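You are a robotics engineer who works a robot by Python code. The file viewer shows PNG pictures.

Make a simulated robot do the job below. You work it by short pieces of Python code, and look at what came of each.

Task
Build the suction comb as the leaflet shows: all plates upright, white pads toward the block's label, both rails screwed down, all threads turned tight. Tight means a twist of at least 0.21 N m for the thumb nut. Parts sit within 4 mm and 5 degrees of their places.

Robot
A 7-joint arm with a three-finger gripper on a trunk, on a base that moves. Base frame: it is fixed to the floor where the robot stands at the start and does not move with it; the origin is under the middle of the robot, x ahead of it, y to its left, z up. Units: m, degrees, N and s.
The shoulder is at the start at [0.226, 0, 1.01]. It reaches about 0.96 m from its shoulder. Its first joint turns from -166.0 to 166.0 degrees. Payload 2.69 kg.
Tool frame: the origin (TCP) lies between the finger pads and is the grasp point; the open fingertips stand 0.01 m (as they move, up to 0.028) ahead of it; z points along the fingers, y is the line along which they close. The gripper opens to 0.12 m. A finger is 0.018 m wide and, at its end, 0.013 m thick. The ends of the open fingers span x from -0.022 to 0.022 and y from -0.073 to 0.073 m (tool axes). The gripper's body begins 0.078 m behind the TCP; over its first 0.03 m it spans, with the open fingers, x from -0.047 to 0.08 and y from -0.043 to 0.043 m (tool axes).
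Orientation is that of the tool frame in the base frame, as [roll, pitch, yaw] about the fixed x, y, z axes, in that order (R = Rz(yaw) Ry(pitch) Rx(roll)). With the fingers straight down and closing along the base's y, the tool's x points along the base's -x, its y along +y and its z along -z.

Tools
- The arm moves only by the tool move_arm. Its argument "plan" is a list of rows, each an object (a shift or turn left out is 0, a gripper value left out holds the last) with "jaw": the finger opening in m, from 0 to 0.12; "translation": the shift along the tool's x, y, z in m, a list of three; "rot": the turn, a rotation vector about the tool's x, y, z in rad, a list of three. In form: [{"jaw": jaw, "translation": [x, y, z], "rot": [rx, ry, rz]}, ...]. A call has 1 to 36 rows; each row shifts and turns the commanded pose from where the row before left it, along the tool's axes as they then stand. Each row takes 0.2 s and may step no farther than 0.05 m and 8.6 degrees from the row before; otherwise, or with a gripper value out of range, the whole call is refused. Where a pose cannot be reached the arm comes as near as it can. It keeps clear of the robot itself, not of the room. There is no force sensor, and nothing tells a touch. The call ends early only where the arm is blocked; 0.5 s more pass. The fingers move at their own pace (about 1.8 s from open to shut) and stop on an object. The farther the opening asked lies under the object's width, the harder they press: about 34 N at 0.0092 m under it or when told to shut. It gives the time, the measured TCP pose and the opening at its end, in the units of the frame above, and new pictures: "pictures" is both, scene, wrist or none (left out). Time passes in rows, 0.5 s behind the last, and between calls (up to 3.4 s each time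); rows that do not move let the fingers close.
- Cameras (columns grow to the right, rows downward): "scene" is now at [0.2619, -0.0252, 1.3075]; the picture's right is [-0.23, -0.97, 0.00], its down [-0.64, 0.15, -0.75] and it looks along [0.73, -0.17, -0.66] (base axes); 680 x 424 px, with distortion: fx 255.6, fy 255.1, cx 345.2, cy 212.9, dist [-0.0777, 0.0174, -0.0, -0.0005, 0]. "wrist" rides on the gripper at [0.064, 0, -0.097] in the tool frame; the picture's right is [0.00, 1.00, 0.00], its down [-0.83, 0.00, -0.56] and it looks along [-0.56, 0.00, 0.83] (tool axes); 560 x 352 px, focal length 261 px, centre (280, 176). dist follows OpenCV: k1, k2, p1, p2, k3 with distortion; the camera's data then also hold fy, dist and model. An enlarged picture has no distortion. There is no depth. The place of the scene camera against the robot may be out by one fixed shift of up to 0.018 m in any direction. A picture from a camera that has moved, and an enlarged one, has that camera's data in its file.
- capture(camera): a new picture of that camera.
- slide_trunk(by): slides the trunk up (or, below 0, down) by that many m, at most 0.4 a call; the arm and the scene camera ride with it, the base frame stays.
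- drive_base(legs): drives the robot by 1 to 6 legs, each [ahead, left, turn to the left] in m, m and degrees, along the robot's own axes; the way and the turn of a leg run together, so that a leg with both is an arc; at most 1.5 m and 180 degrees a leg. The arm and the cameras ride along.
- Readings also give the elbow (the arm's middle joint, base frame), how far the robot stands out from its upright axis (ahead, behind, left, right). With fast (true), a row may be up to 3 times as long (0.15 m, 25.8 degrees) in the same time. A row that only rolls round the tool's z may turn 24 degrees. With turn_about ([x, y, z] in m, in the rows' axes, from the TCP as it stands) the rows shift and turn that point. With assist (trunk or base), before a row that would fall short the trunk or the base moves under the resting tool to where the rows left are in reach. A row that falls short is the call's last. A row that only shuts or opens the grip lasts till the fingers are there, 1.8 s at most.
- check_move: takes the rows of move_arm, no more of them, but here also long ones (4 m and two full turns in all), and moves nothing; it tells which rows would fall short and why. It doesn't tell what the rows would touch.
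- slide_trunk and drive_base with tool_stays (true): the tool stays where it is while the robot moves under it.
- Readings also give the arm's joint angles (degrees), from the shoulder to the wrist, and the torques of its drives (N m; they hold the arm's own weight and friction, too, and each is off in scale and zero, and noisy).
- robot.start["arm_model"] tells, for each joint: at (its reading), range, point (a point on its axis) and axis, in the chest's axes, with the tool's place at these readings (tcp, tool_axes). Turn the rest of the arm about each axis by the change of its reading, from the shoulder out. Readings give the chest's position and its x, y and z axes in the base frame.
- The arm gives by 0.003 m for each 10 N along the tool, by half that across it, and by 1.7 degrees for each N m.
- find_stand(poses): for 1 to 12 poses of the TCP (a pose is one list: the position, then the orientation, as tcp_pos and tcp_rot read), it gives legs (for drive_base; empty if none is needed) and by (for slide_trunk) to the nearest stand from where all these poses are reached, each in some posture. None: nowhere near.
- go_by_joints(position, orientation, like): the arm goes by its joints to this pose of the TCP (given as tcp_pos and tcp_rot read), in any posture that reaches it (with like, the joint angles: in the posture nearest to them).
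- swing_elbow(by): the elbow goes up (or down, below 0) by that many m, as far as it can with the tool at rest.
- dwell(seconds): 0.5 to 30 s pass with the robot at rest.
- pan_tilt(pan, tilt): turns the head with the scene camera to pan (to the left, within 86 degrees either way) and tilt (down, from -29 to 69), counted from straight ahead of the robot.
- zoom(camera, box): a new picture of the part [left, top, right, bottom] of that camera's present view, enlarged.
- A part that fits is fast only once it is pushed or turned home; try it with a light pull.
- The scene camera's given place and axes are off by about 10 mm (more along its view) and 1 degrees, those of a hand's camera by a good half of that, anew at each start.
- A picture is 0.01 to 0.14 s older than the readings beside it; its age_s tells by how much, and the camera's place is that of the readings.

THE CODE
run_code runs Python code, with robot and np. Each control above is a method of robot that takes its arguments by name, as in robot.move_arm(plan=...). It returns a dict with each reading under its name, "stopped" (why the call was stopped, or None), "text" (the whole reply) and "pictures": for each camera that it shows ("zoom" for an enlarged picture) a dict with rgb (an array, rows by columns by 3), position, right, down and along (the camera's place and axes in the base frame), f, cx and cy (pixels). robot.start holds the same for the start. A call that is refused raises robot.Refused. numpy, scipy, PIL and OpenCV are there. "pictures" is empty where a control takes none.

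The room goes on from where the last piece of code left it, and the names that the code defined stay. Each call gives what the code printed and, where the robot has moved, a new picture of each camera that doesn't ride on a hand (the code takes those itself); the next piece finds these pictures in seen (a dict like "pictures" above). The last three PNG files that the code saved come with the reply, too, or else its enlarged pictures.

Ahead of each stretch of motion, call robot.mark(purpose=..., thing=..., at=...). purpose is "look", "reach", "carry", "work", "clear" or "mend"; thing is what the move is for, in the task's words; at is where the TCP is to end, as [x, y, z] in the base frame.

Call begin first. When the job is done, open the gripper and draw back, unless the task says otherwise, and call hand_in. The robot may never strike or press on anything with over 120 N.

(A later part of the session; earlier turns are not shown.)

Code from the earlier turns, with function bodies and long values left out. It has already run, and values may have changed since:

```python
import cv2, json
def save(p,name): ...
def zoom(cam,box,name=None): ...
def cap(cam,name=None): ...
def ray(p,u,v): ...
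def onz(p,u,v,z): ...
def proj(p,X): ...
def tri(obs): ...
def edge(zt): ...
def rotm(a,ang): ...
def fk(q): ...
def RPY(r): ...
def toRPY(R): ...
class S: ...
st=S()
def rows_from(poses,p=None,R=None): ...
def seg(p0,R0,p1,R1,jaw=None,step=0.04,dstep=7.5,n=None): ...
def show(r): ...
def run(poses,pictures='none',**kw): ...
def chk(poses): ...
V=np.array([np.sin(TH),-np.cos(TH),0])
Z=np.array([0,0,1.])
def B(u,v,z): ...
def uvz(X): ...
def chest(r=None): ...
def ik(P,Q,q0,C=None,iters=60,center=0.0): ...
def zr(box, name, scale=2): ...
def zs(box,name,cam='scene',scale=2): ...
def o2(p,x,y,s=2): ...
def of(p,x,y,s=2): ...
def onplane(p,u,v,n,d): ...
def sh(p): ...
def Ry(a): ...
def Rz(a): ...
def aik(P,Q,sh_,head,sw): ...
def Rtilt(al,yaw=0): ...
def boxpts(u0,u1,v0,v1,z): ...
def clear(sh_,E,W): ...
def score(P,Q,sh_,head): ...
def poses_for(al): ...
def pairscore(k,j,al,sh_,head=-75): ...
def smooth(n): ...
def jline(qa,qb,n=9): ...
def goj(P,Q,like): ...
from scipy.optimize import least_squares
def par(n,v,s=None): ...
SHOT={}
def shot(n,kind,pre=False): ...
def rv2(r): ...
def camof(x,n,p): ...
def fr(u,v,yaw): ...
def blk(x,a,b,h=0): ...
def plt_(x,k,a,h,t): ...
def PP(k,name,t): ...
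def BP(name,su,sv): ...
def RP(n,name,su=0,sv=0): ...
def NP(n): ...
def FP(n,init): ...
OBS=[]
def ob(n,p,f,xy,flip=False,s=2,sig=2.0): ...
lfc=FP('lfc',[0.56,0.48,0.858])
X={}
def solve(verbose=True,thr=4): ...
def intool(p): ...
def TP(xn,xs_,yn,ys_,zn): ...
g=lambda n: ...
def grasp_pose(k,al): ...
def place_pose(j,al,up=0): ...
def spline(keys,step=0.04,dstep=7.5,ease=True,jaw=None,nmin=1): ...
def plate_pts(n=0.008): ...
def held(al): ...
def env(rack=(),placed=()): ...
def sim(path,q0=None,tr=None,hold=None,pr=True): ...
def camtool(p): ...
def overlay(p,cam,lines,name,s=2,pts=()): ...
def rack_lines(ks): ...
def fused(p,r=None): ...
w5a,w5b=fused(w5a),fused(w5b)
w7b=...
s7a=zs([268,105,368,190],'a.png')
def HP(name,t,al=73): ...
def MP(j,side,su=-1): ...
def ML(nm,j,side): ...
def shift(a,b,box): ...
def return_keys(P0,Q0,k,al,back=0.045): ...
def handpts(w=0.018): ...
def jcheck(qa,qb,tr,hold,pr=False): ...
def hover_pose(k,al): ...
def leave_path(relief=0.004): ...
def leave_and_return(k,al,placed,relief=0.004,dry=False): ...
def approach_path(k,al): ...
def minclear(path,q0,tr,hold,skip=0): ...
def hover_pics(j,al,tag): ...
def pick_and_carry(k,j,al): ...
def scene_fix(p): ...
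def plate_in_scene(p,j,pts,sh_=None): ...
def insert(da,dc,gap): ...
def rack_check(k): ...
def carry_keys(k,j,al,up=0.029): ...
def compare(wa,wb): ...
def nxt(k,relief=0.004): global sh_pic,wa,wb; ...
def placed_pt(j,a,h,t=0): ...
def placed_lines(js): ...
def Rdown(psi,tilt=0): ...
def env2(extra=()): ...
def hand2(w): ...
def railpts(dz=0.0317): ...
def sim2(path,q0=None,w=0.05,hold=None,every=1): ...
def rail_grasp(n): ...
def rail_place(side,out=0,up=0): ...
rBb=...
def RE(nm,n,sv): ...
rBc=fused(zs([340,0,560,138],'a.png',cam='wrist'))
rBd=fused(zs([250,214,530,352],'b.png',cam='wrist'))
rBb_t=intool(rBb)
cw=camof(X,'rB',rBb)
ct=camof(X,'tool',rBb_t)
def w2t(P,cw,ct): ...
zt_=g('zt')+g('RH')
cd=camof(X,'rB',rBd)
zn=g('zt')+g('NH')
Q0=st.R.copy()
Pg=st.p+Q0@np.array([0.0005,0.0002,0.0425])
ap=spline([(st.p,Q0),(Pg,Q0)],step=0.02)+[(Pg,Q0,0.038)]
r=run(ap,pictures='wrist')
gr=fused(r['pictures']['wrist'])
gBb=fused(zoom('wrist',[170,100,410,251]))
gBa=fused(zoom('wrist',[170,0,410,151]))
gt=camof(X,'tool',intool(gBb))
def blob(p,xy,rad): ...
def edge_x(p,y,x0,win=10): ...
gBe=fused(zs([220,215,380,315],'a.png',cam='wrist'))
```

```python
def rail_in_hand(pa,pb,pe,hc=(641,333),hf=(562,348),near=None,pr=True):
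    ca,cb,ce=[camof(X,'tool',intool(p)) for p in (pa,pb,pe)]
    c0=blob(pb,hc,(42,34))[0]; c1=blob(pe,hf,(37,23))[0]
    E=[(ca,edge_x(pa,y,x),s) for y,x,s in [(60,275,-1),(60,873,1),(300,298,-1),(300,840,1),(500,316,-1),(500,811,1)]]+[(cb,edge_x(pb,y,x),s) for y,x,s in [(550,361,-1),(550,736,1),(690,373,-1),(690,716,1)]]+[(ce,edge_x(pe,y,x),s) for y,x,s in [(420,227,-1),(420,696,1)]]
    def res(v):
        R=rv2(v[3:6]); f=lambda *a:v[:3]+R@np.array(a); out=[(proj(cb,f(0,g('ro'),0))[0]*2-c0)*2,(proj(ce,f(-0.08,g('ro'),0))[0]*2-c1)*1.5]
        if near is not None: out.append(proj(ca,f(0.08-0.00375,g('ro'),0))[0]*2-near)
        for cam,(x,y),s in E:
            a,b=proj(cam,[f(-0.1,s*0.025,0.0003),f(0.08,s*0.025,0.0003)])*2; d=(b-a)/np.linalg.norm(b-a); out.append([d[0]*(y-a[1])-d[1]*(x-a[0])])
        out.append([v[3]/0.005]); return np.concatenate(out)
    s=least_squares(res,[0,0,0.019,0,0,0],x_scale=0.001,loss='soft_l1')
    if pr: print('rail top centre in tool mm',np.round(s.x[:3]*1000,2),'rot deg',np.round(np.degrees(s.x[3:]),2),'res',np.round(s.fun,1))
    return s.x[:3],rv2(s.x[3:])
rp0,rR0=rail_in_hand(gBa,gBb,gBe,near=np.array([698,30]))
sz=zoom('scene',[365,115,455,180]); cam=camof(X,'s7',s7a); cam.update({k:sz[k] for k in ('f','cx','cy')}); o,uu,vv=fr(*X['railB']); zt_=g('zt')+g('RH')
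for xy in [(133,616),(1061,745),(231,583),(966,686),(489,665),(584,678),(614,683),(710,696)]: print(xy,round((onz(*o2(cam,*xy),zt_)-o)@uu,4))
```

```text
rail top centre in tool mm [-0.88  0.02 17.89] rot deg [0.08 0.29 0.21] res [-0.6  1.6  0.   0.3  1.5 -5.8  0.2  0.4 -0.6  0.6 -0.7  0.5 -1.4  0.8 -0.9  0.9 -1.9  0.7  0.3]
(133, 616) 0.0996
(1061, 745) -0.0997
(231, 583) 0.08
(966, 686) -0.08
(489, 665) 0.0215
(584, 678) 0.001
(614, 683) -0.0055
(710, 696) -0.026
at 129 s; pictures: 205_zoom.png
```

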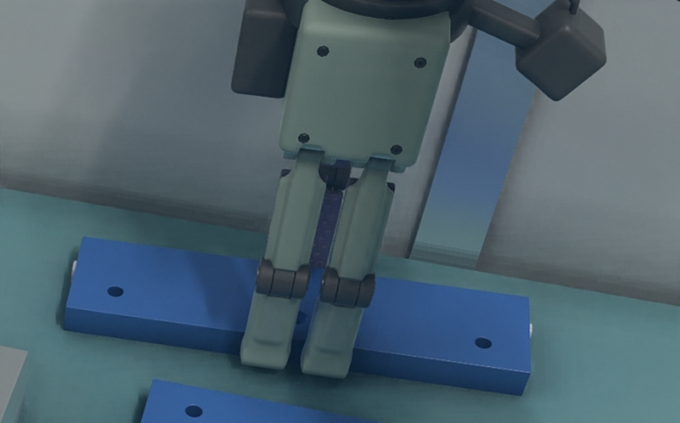

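```python
robot.mark(purpose='mend',thing='grip on the first rail',at=(st.p+st.R@np.array([-0.0016,0,0])).tolist())
P1=st.p+st.R@np.array([-0.0016,0,-0.0005])
r=run([(st.p,st.R,0.055),(P1,st.R,None),(P1,st.R,None),(P1,st.R,0.038)])
def rail_pics(): return [fused(zoom('wrist',b)) for b in ([170,0,410,151],[170,100,410,251],[220,215,380,315])]
gBa,gBb,gBe=rail_pics(); rp0,rR0=rail_in_hand(gBa,gBb,gBe,hc=(641,322),hf=(562,338)); print(blob(gBb,(641,322),(42,34)))
zs([365,115,455,180],'b.png'); overlay(gBb,gt,[],'a.png',pts=[(np.array([0,0.0102,0.0192]),(255,255,0))])
```

```text
t 130.7 pos [0.909, -0.2858, 0.8832] rot [-179.9, 0.0, -134.6] w 0.0505 stop None
  q [2.7, 106.9, -100.7, 71.9, -70.5, 85.5, 124.9] tau [-0.24, 19.96, 9.73, -2.3, 0.12, -0.26, -0.07] elb [0.5588, -0.1898, 1.1348] chest [0.4383, 0.2389, 1.0368]
  err mm [-0.  -1.4  1.4] deg [-0.07 -0.07  0.32]
rail top centre in tool mm [ 0.65 -0.03 18.77] rot deg [0.03 0.21 0.19] res [-0.2 -0.3  0.1  0.4 -0.1 -0.1  0.2 -0.   0.2 -0.5 -0.3  0.4 -0.5  0.5 -0.5  0.5  0.1]
(array([640.9109, 319.0638]), (66.6, 82.4))
at 131 s; pictures: scene, b.png, a.png
```

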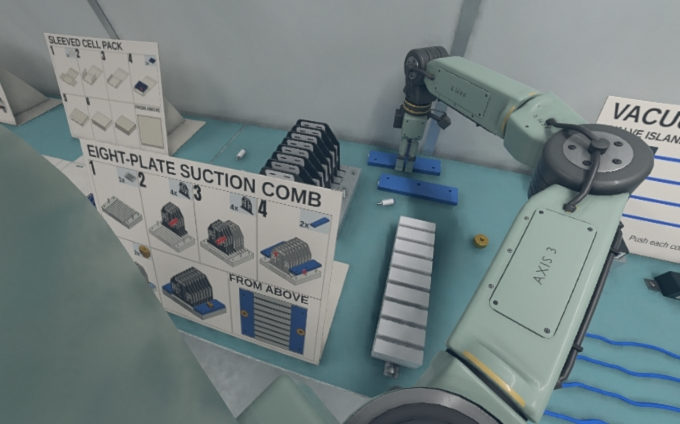

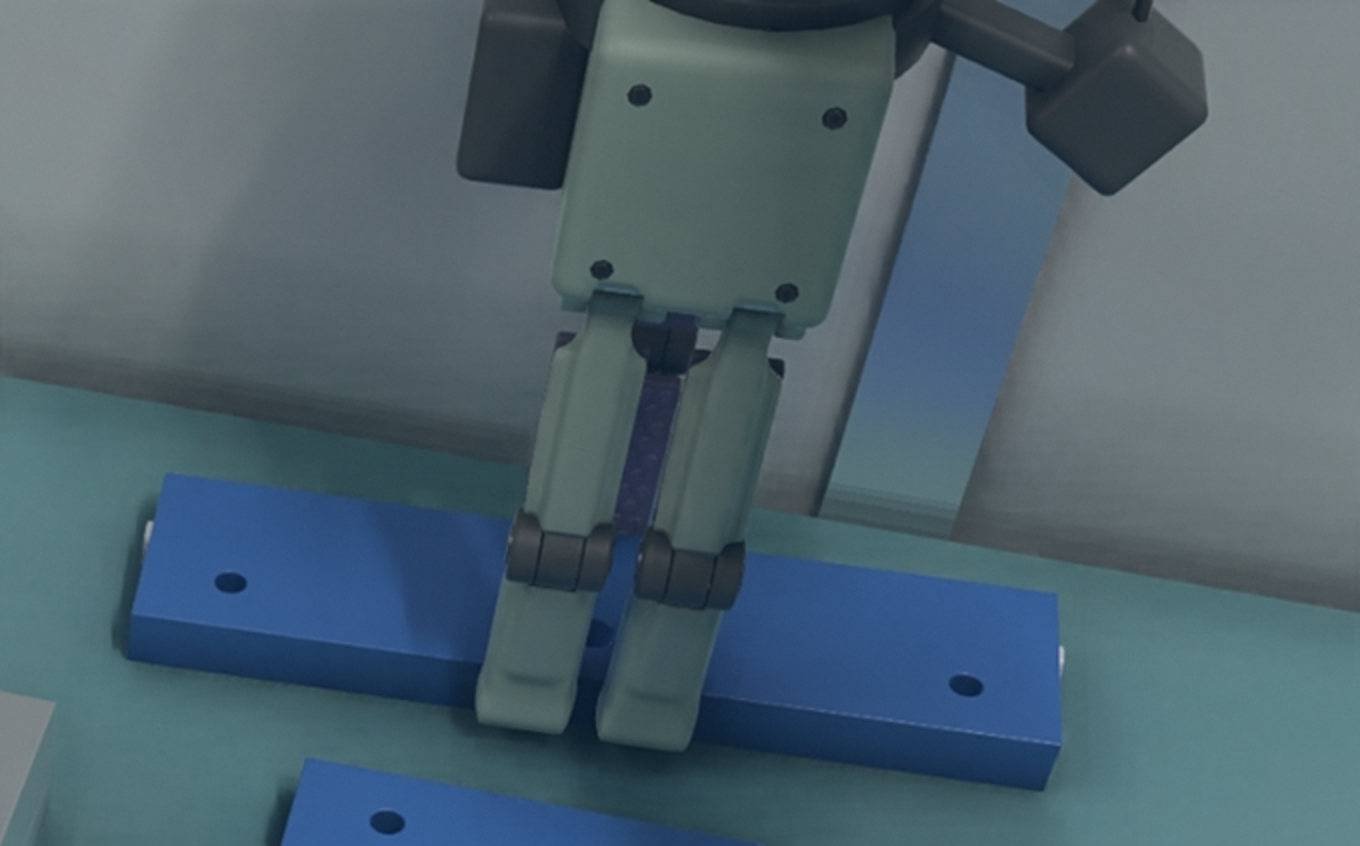

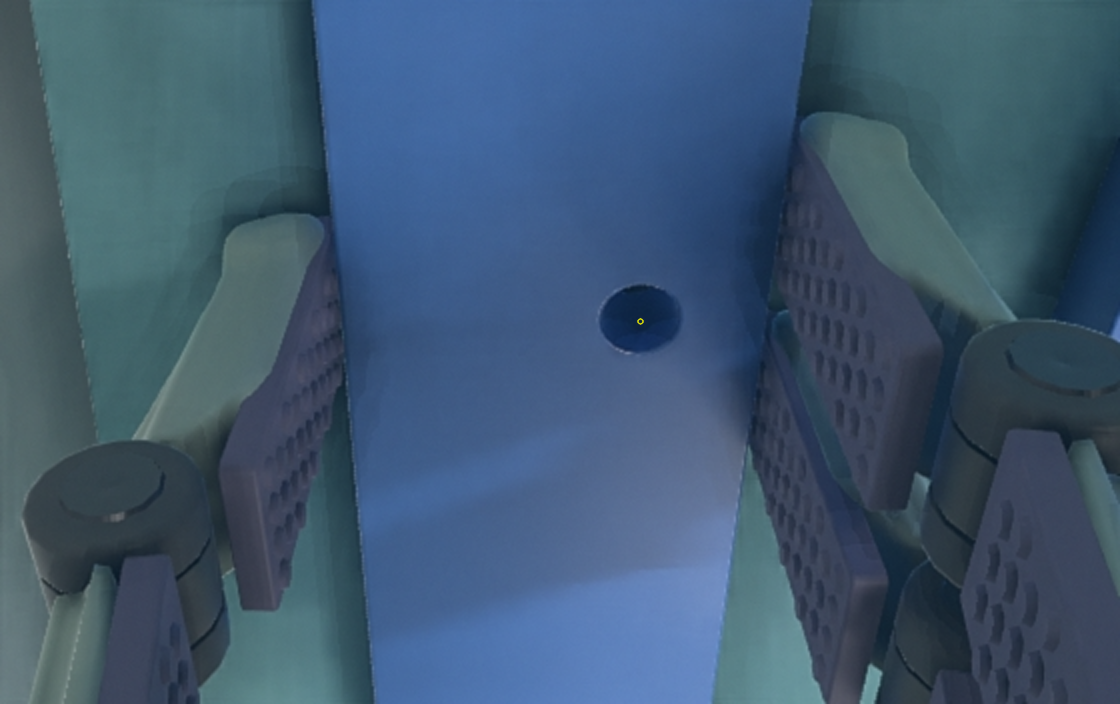

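```python
def rail_place(side,out=0,up=0):
    return blk(X,side*(0.1-g('ro')+out),-0.0003,0.0311+up),Rdown(-90*side-np.degrees(X['blk'][2]))
PRh,QRh=rail_place(-1,0.022,0.034)
keys=[(st.p,st.R),(st.p+Z*0.035-V*0.004,st.R),(B(0.515,0.735,0.955),Rdown(155)),(B(0.555,0.645,0.96),Rdown(103)),(PRh,QRh)]
cB=spline(keys,step=0.035,dstep=7.5); sim2(cB,hold=railpts(),every=4); c_=chk(cB)
if 'every row' in c_['text']:
    robot.mark(purpose='carry',thing='first rail',at=rail_place(-1)[0].tolist()); r=run(cB,pictures='wrist'); hw=fused(r['pictures']['wrist']); save(hw,'c.png')
    hBa,hBb,hBe=rail_pics(); rp1,rR1=rail_in_hand(hBa,hBb,hBe,hc=(641,320),hf=(562,338))
    shot('hB','w'); X['hB_t']=np.zeros(3); X['hB_r']=np.zeros(3)
    hB1=fused(zs([40,0,300,163],'a.png',cam='wrist')); hs1=zs([290,120,400,230],'b.png')
```

```text
[0.5135 0.8011 0.9009]  175 [   3  108 -100   72  -70   87  125] e0.0000 elb [0.31 0.5  1.14] arm 0.030 hand 0.017 part 0.013
[0.5159 0.7241 0.956 ]  150 [ 13 113 -91  89 -66  90 110] e0.0000 elb [0.26 0.47 1.18] arm 0.107 hand 0.072 part 0.035
[0.5334 0.6753 0.9595]  120 [ 16 112 -85  99 -67  91  88] e0.0000 elb [0.25 0.46 1.18] arm 0.115 hand 0.066 part 0.031
[0.6021 0.6176 0.9501]   92 [ 10 111 -82 108 -68  91  74] e0.0000 elb [0.27 0.48 1.17] arm 0.070 hand 0.013 part 0.009
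[0.6159 0.6109 0.9468]   90 [  9 110 -82 108 -68  90  74] e0.0000 elb [0.28 0.48 1.17] arm 0.058 hand 0.007 part 0.013
every row is in reach
t 134.0 pos [0.864, -0.0709, 0.9489] rot [180.0, 0.1, -49.5] w 0.0505 stop None
  q [8.1, 106.5, -79.8, 108.1, -71.1, 94.2, 75.1] tau [0.65, 14.7, 11.45, -3.05, 0.03, 0.07, -0.13] elb [0.5257, -0.1969, 1.1456] chest [0.4384, 0.2393, 1.0383]
  err mm [-0.5  1.2  2.1] deg [0.08 0.06 0.12]
rail top centre in tool mm [ 0.33 -0.04 19.01] rot deg [-0.05  0.26  0.18] res [ 1.5 -0.2 -0.2  0.5  0.   0.1  0.4  0.2  0.2 -0.3 -0.4  0.6  0.   0.6 -1.3  0.9 -0.2]
at 134 s; pictures: scene, c.png, a.png, b.png
```

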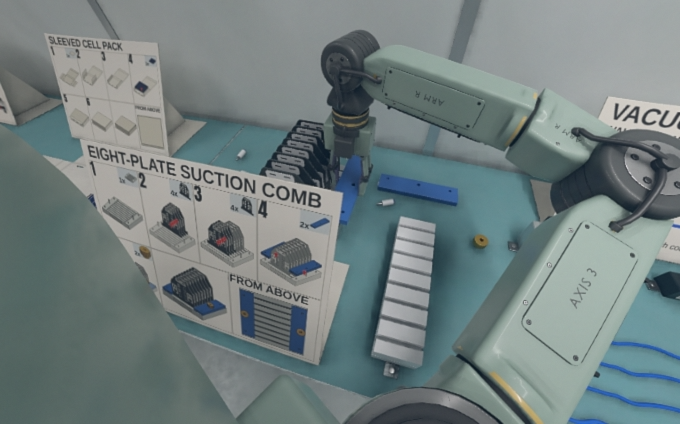

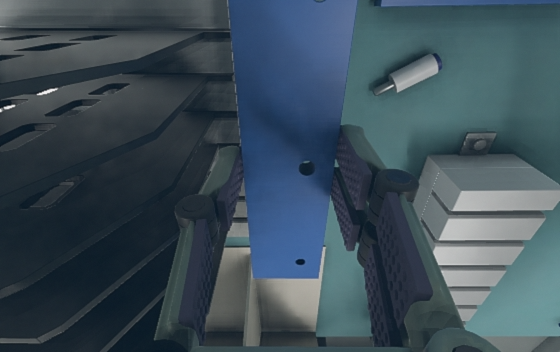

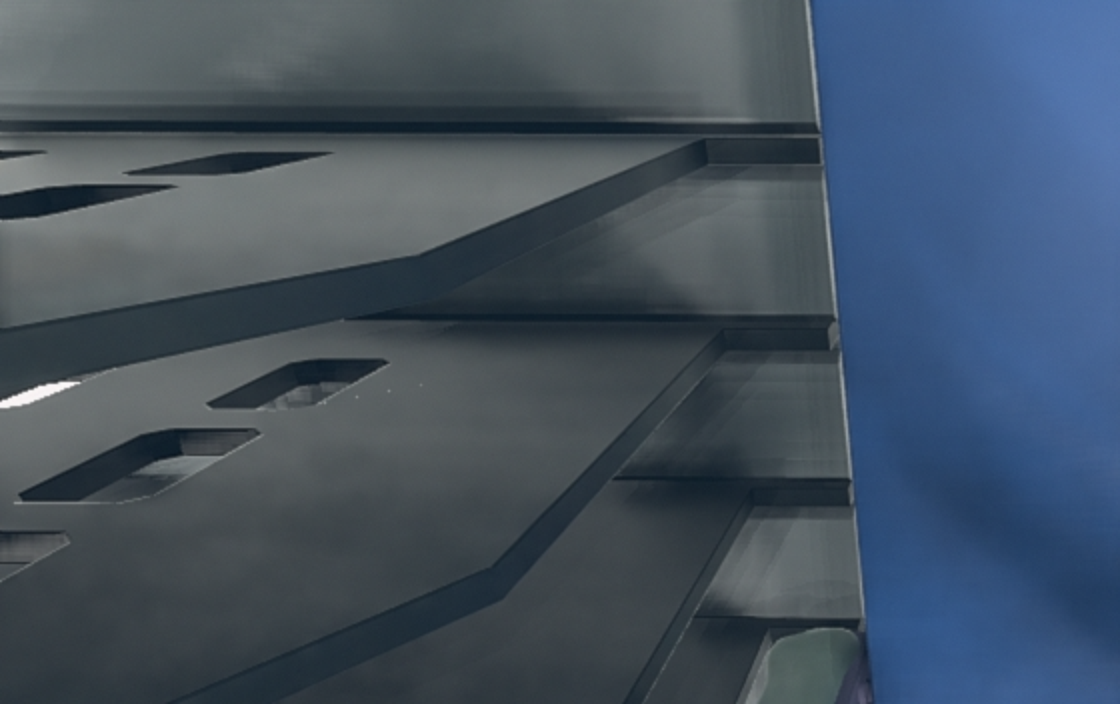

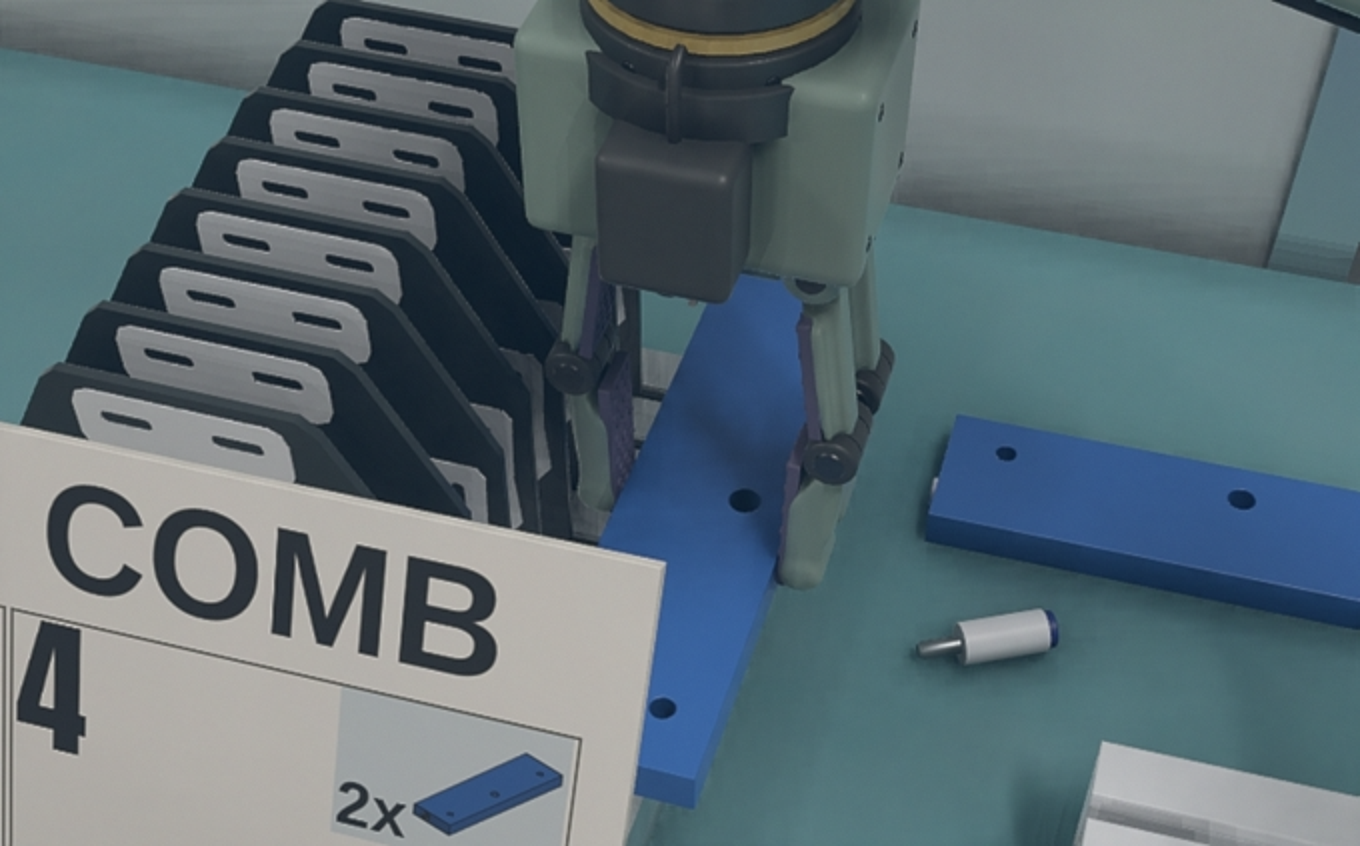

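```python
hB2=fused(zs([180,20,280,150],'a.png',cam='wrist')); hB3=fused(zs([200,195,340,300],'b.png',cam='wrist')); hB4=fused(zs([350,0,560,230],'c.png',cam='wrist'))
```

```text
at 134 s; pictures: a.png, b.png, c.png
```

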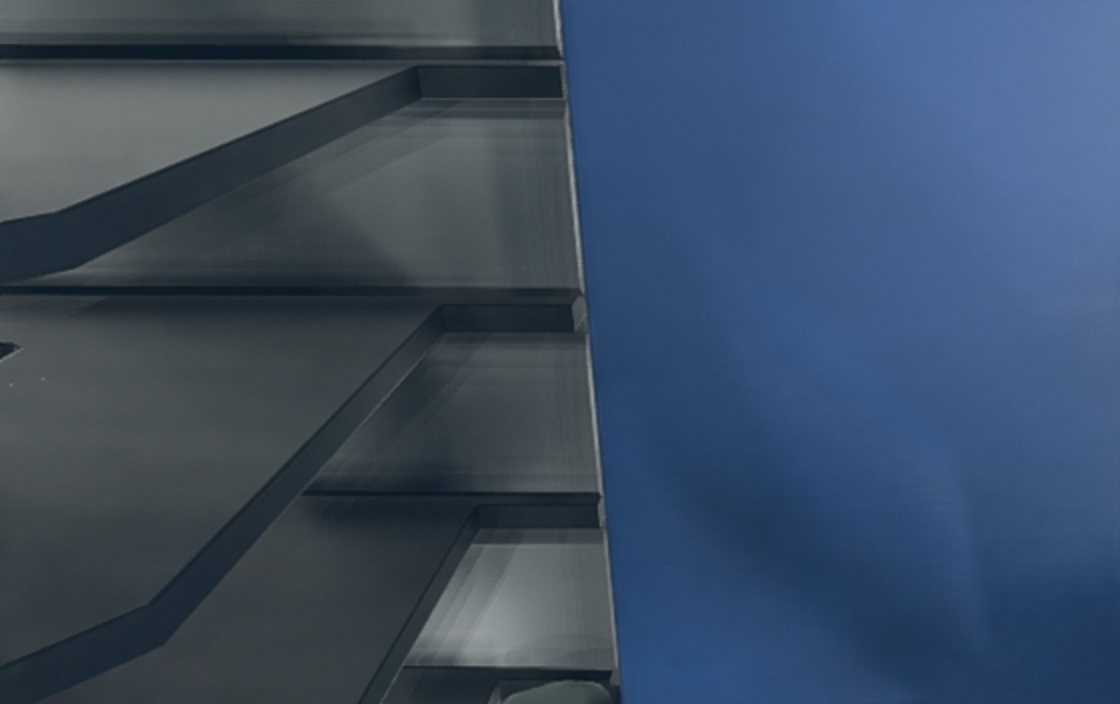

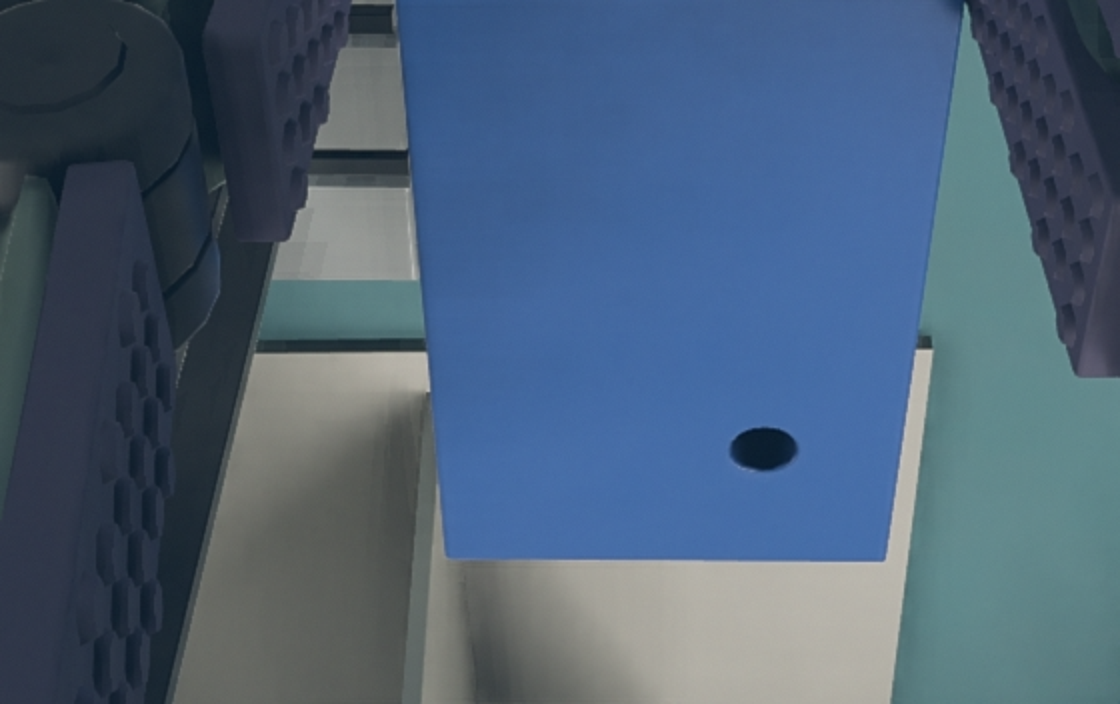

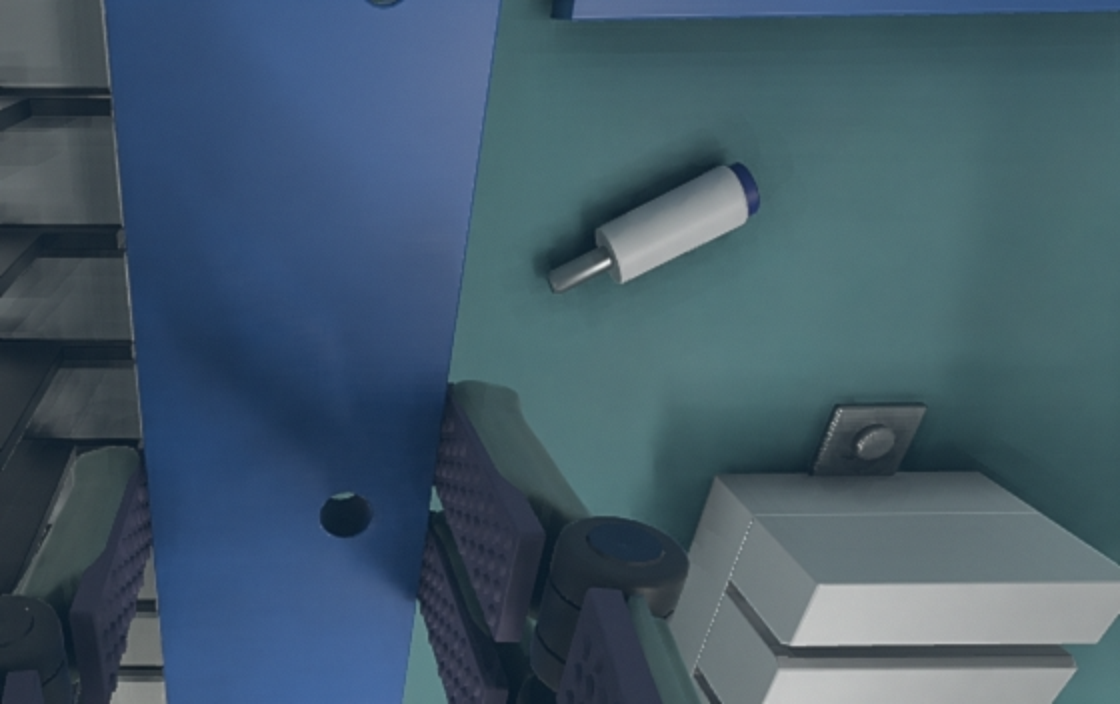

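```python
par('hB_t',[0,0,0],0.001); par('hB_r',[0,0,0],0.002); par('pa',np.zeros(8),0.0007); par('pl',np.zeros(8),0.005); par('SD',0.020,0.0003)
def IP(j,name,t):
    def f(x):
        gg=lambda n:x[n][0]
        a,h={'E1':(gg('wf'),gg('hf')),'E2':(gg('wb'),gg('hf')),'S':(gg('wb'),gg('hsh')),'T':(gg('wt'),gg('H'))}[name.upper()]
        if name.islower(): a=-a
        return blk(x,a+x['pa'][j-1],(j-4.5)*0.024+t*0.0015+x['pl'][j-1]*(h-0.01),h-gg('SD'))
    return f
for f,xy in [(IP(8,'e2',1),(416,66)),(IP(8,'e2',-1),(421,97)),(IP(8,'e1',1),(559,66)),(IP(7,'e2',1),(440,305)),(IP(7,'e2',-1),(444,332)),(IP(7,'e1',1),(571,305)),(IP(6,'e2',1),(478,505)),(IP(6,'e1',1),(596,505)),(IP(8,'s',1),(58,212)),(IP(8,'s',-1),(72,268)),(IP(7,'s',1),(150,603)),(IP(7,'s',-1),(163,643))]: ob('hB',hB2,f,xy,sig=2)
def BLINE(nm,a=None,b=None):
    par(nm,-0.05 if a is None else 0.0)
    return lambda x:blk(x,x[nm][0] if a is None else a(x),x[nm][0] if b is None else b(x))
ob('hB',hB3,BLINE('f1',b=lambda x:-x['BW'][0]),(340,280),sig=2); ob('hB',hB3,lfc,(932,349),sig=4)
ob('hB',hB2,BLINE('f2',a=lambda x:-x['SL'][0]),(555,10),sig=4); ob('hB',hB3,BLINE('f3',a=lambda x:-x['SL'][0]),(414,260),sig=4)
rk1=FP('rk1',[0.492,0.575,0.852]); rk2=FP('rk2',[0.492,0.575,0.901]); sc2=FP('sc2',[0.455,0.587,0.855])
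for f,xy in [(rk1,(717,475)),(rk2,(816,583)),(sc2,(876,442)),(RP('railA','c',1,-1),(571,19))]: ob('hB',hB4,f,xy,sig=1.5)
for f,xy in [(rk1,(193,398)),(rk2,(168,521)),(sc2,(245,461))]: ob('w7',w7b,f,xy,sig=1.5)
ob('w5',w5a,rk2,(644,419),sig=1.5)
solve(verbose=False)
for n in ['he_t','he_r','zt','blk','bz','hB_t','hB_r','pa','pl','SD']: print(n,X[n])
def report(tag,p,side,rp,rR):
    cw=camof(X,tag,p); ct=camof(X,'tool',intool(p)); out=[]
    for b in (-0.08,0,0.08):
        T_=w2t(blk(X,side*0.1,b,0.0),cw,ct); xh=b*(-side); Hh=rp+rR@np.array([xh,g('ro'),0.0123]); out.append(T_-Hh); print(b,'target',np.round(T_*1000,1),'target-hole mm',np.round((T_-Hh)*1000,2))
    for j in (4,5): print('plate',j,'shoulder face',np.round(w2t(IP(j,'S' if side>0 else 's',1 if j==4 else -1)(X),cw,ct)*1000,1))
    return np.array(out)
dd=report('hB',hB2,-1,rp1,rR1)
```

```text
rms 3.7975979416890047
out 147 s4 [ 94. 655.] [-12.3238   0.0887]
out 148 w4 [713. 272.] [8.5674 4.9093]
out 300 hB [340. 280.] [ 0.1017 87.5445]
out 302 hB [555.  10.] [ 3.097  17.5638]
out 303 hB [414. 260.] [ 49.5723 -83.4522]
out 304 hB [717. 475.] [ 0.6773 23.974 ]
out 305 hB [816. 583.] [-4.3898 37.999 ]
out 307 hB [571.  19.] [-26.903  103.3169]
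out 308 w7 [193. 398.] [ 7.3312 -2.8596]
out 309 w7 [168. 521.] [0.8014 7.1286]
out 310 w7 [245. 461.] [19.1319 -1.7251]
he_t [-0.004  -0.0078 -0.0128]
he_r [-0.0021 -0.0067  0.0021]
zt [0.852]
blk [0.728  0.6098 0.0068]
bz [0.8825]
hB_t [ 0.0133 -0.0173  0.005 ]
hB_r [-0.0005  0.0037 -0.0447]
pa [ 0.     -0.      0.      0.     -0.      0.001   0.0009 -0.0013]
pl [-0.     -0.     -0.     -0.     -0.     -0.0011  0.0055  0.0043]
SD [0.0154]
-0.08 target [-101.2   -5.5   70.5] target-hole mm [-21.57 -15.43  38.86]
0 target [-21.3  -9.   70.3] target-hole mm [-21.64 -19.15  39.01]
0.08 target [ 58.6 -12.5  70.1] target-hole mm [-21.72 -22.88  39.16]
plate 4 shoulder face [-33.6 -45.7 -16.8]
plate 5 shoulder face [-12.6 -46.6 -16.9]
at 134 s; pictures: none, as the robot has not moved
```

```python
i0=[i for i,o in enumerate(OBS) if o[0]=='hB'][0]
for i,(j,nm,t) in enumerate([(7,'e2',1),(7,'e2',-1),(7,'e1',1),(6,'e2',1),(6,'e2',-1),(6,'e1',1),(5,'e2',1),(5,'e1',1),(7,'s',1),(7,'s',-1),(6,'s',1),(6,'s',-1)]):
    o=OBS[i0+i]; OBS[i0+i]=(o[0],o[1],IP(j,nm,t),o[3],o[4])
for n in ['hB_t','hB_r','pa','pl','SD','rk1','rk2','sc2','f1','f2','f3','lfc']: X.pop(n)
solve(verbose=False)
for n in ['he_t','he_r','zt','blk','bz','hB_t','hB_r','pa','pl','SD']: print(n,X[n])
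dd=report('hB',hB2,-1,rp1,rR1)
```

```text
rms 0.51824583943525
he_t [-0.0038 -0.0079 -0.0114]
he_r [-0.0019 -0.0068  0.0006]
zt [0.8515]
blk [0.7277 0.6103 0.0065]
bz [0.8818]
hB_t [ 0.0002 -0.0005  0.0005]
hB_r [-0.001   0.0007 -0.0001]
pa [ 0.     -0.      0.      0.     -0.0004  0.0004 -0.0007 -0.    ]
pl [-0.     -0.     -0.     -0.     -0.0001  0.0018  0.0017 -0.    ]
SD [0.02]
-0.08 target [-79.7 -12.1  66.2] target-hole mm [ -0.07 -21.99  34.56]
0 target [  0.3 -12.   66.2] target-hole mm [ -0.07 -22.12  34.9 ]
0.08 target [ 80.3 -11.8  66.2] target-hole mm [ -0.06 -22.25  35.25]
plate 4 shoulder face [-10.2 -49.4 -15.8]
plate 5 shoulder face [ 10.8 -48.9 -15.8]
at 134 s; pictures: none, as the robot has not moved
```

```python
P0,Q0=st.p.copy(),st.R.copy()
pth=[(P0+Q0@np.array([-0.0001,-0.0221*f,0.003*f]),Q0,None) for f in (0.2,0.4,0.6,0.8,1.0)]
r=run(pth,pictures='wrist'); hw2=fused(r['pictures']['wrist']); save(hw2,'c.png')
iB2=fused(zs([200,20,300,150],'a.png',cam='wrist')); hs2=zs([290,120,400,230],'b.png')
print('tops shift',shift(hs1,hs2,(150,200,420,340)),shift(hs1,hs2,(230,150,440,230)),'static',shift(hs1,hs2,(930,420,1100,540)))
```

```text
t 135.5 pos [0.8832, -0.0576, 0.9434] rot [180.0, 0.1, -49.6] w 0.0505 stop None
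  q [4.6, 106.7, -81.0, 106.6, -71.4, 93.5, 76.7] tau [0.17, 15.39, 11.81, -3.06, 0.08, 0.03, -0.14] elb [0.551, -0.1925, 1.1489] chest [0.4384, 0.2393, 1.0383]
  err mm [ 1.9  0.1 -0.4] deg [0.08 0.06 0.02]
tops shift [0.04 0.01 0.99] [-0.38  0.09  0.98] static [0.01 0.1  0.98]
at 135 s; pictures: scene, c.png, a.png, b.png
```

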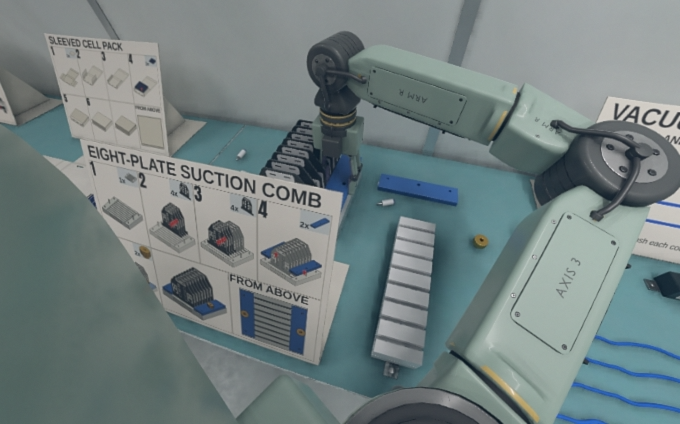

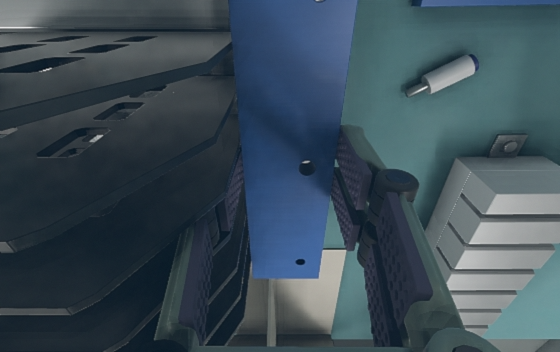

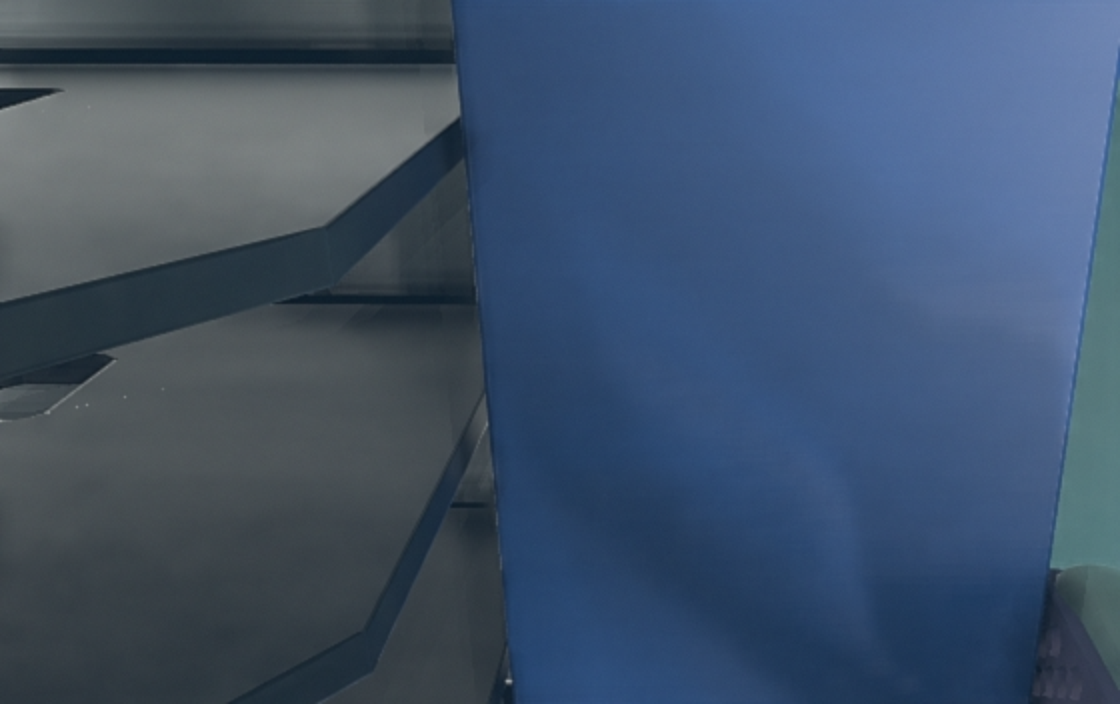

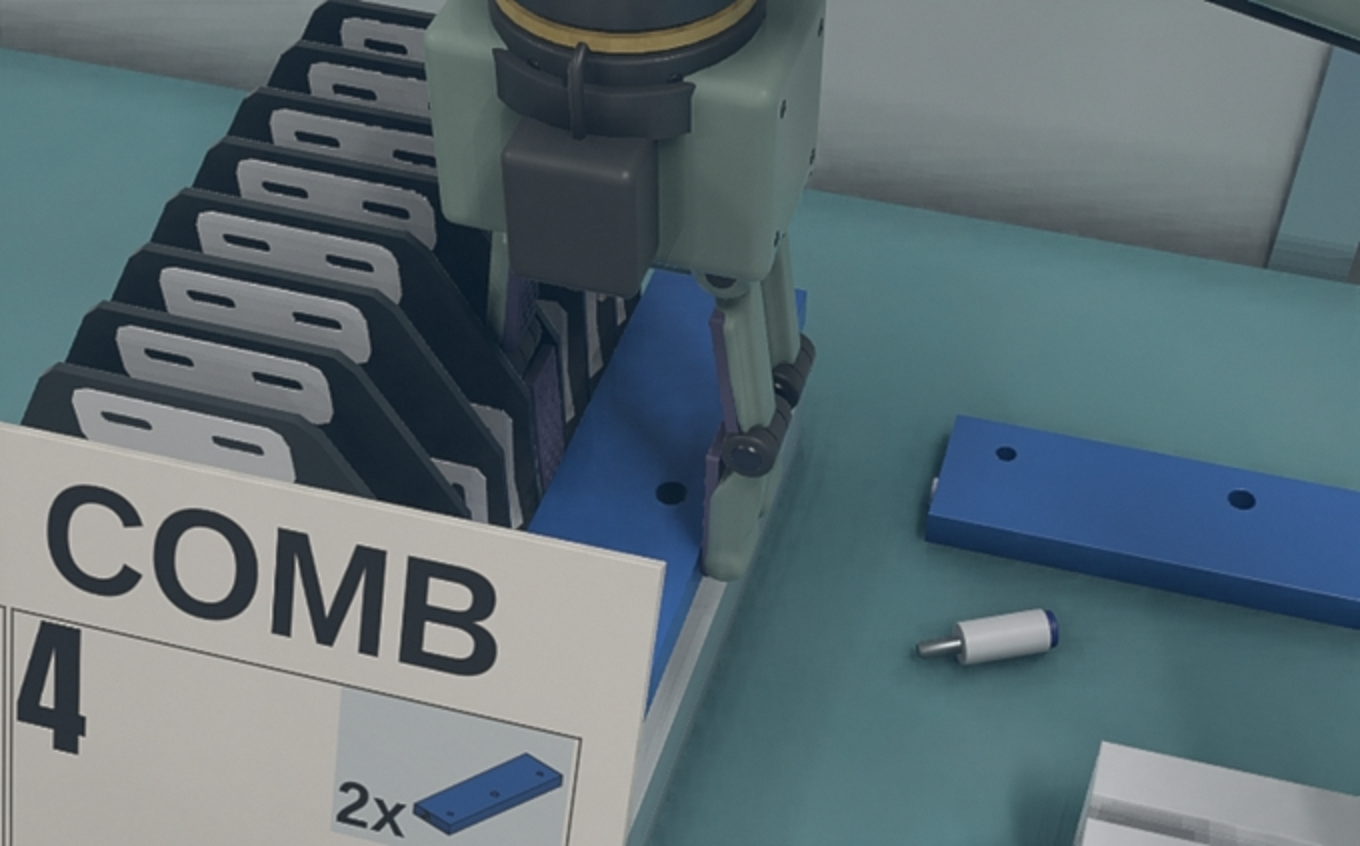

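```python
def locate(tag,obs,st_=0.001,sr=0.002):
    if tag not in SHOT: SHOT[tag]=('w',False)
    def res(v):
        x=dict(X); x[tag+'_t']=v[:3]; x[tag+'_r']=v[3:]
        return np.concatenate([(proj(camof(x,tag,p),P)[0]*2-np.array(xy))/1.5 for p,P,xy in obs]+[v[:3]/st_,v[3:]/sr])
    s=least_squares(res,np.zeros(6),x_scale=0.001,loss='soft_l1'); X[tag+'_t']=s.x[:3]; X[tag+'_r']=s.x[3:]; print(tag,np.round(s.x*1000,2),'res',np.round(s.fun[:-6]*1.5,1))
iB4=fused(zs([350,0,560,230],'a.png',cam='wrist')); iB5=fused(zs([280,145,340,190],'b.png',cam='wrist'))
```

```text
at 135 s; pictures: a.png, b.png
```

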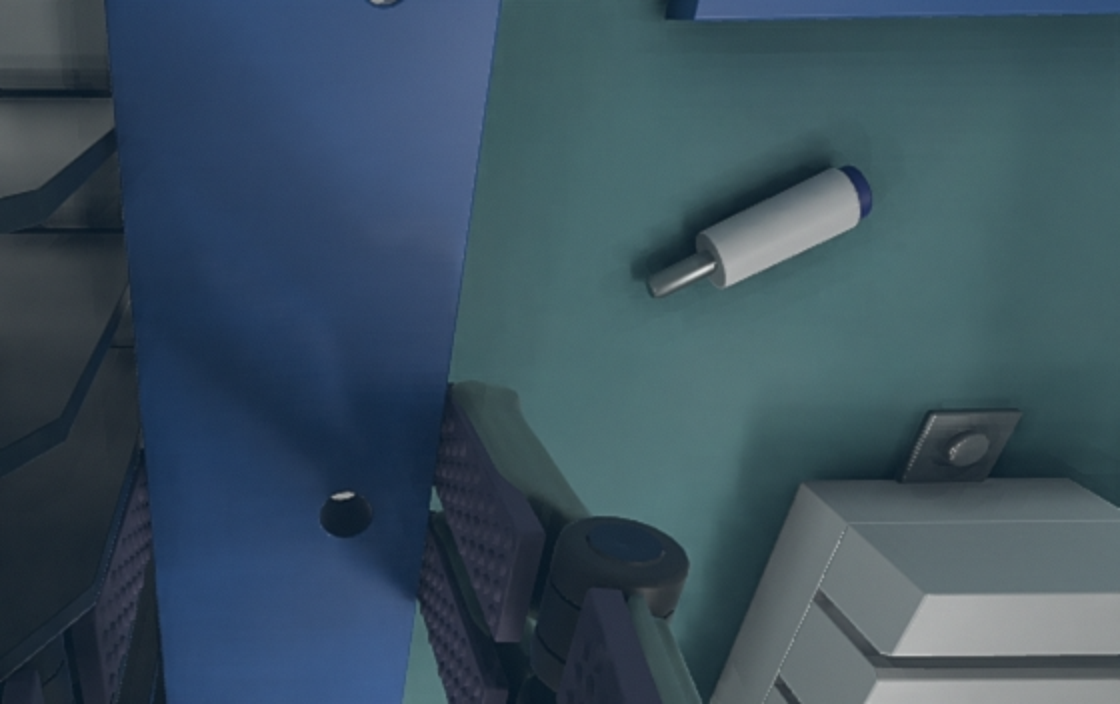

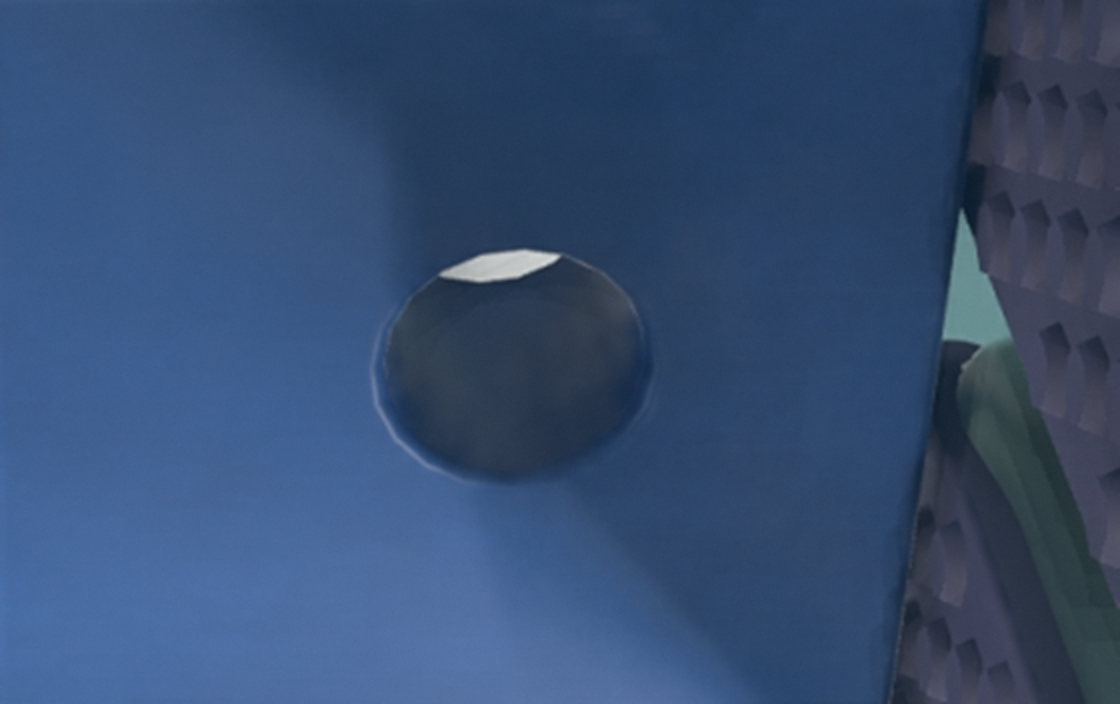

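```python
locate('iB',[(iB2,IP(7,'s',1)(X),(326,226)),(iB2,IP(7,'s',-1)(X),(331,287)),(iB2,IP(6,'s',1)(X),(362,632)),(iB2,IP(6,'s',-1)(X),(375,668)),(iB4,rk1(X),(802,482)),(iB4,rk2(X),(923,594)),(iB4,sc2(X),(970,449)),(iB4,RP('railA','c',1,-1)(X),(694,20))])
dd=report('iB',iB2,-1,rp1,rR1)
```

```text
iB [-0.79 -0.01  0.31  0.04 -0.16  0.71] res [-1.8  1.9  1.6 -1.5  3.3 -2.9 -3.3  3.1  1.   0.5  0.7 -0.1 -3.3 -0.8  0.3 -0.1]
-0.08 target [-79.8  10.3  62.6] target-hole mm [-0.15  0.41 30.93]
0 target [ 0.2 10.4 62.5] target-hole mm [-0.15  0.26 31.23]
0.08 target [80.2 10.5 62.5] target-hole mm [-0.14  0.1  31.54]
plate 4 shoulder face [-10.3 -27.2 -19.4]
plate 5 shoulder face [ 10.7 -26.7 -19.4]
at 135 s; pictures: none, as the robot has not moved
```

```python
P0,Q0=st.p.copy(),st.R.copy()
pth=[(P0+Q0@np.array([-0.0001,0.0002,d]),Q0,None) for d in (0.003,0.008,0.014,0.020,0.025,0.030,0.034)]
r=run(pth,pictures='wrist'); save(r['pictures']['wrist'],'c.png'); print((camtool(r['pictures']['wrist'])[0]-st.p)*1000)
jBa,jBb,jBe=rail_pics(); overlay(jBb,gt,[],'a.png'); hs3=zs([290,120,400,230],'b.png')
print('tops shift',shift(hs1,hs3,(150,200,420,340)),shift(hs1,hs3,(230,150,400,230)),'static',shift(hs1,hs3,(930,420,1100,540)))
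```

```text
t 137.1 pos [0.8826, -0.0592, 0.9146] rot [180.0, 0.1, -49.6] w 0.0505 stop None
  q [4.8, 104.7, -83.9, 108.2, -74.0, 91.1, 77.2] tau [-0.06, 12.34, 7.86, -1.73, -0.06, -0.26, -0.17] elb [0.547, -0.1977, 1.134] chest [0.4379, 0.2397, 1.0386]
  err mm [ 1.5 -1.5  4.8] deg [0.08 0.06 0.02]
[ 0.3342 -0.1257  4.8937]
tops shift [2.21 1.3  0.97] [2.21 1.52 0.97] static [-0.36  0.86  0.96]
at 137 s; pictures: scene, c.png, a.png, b.png
```

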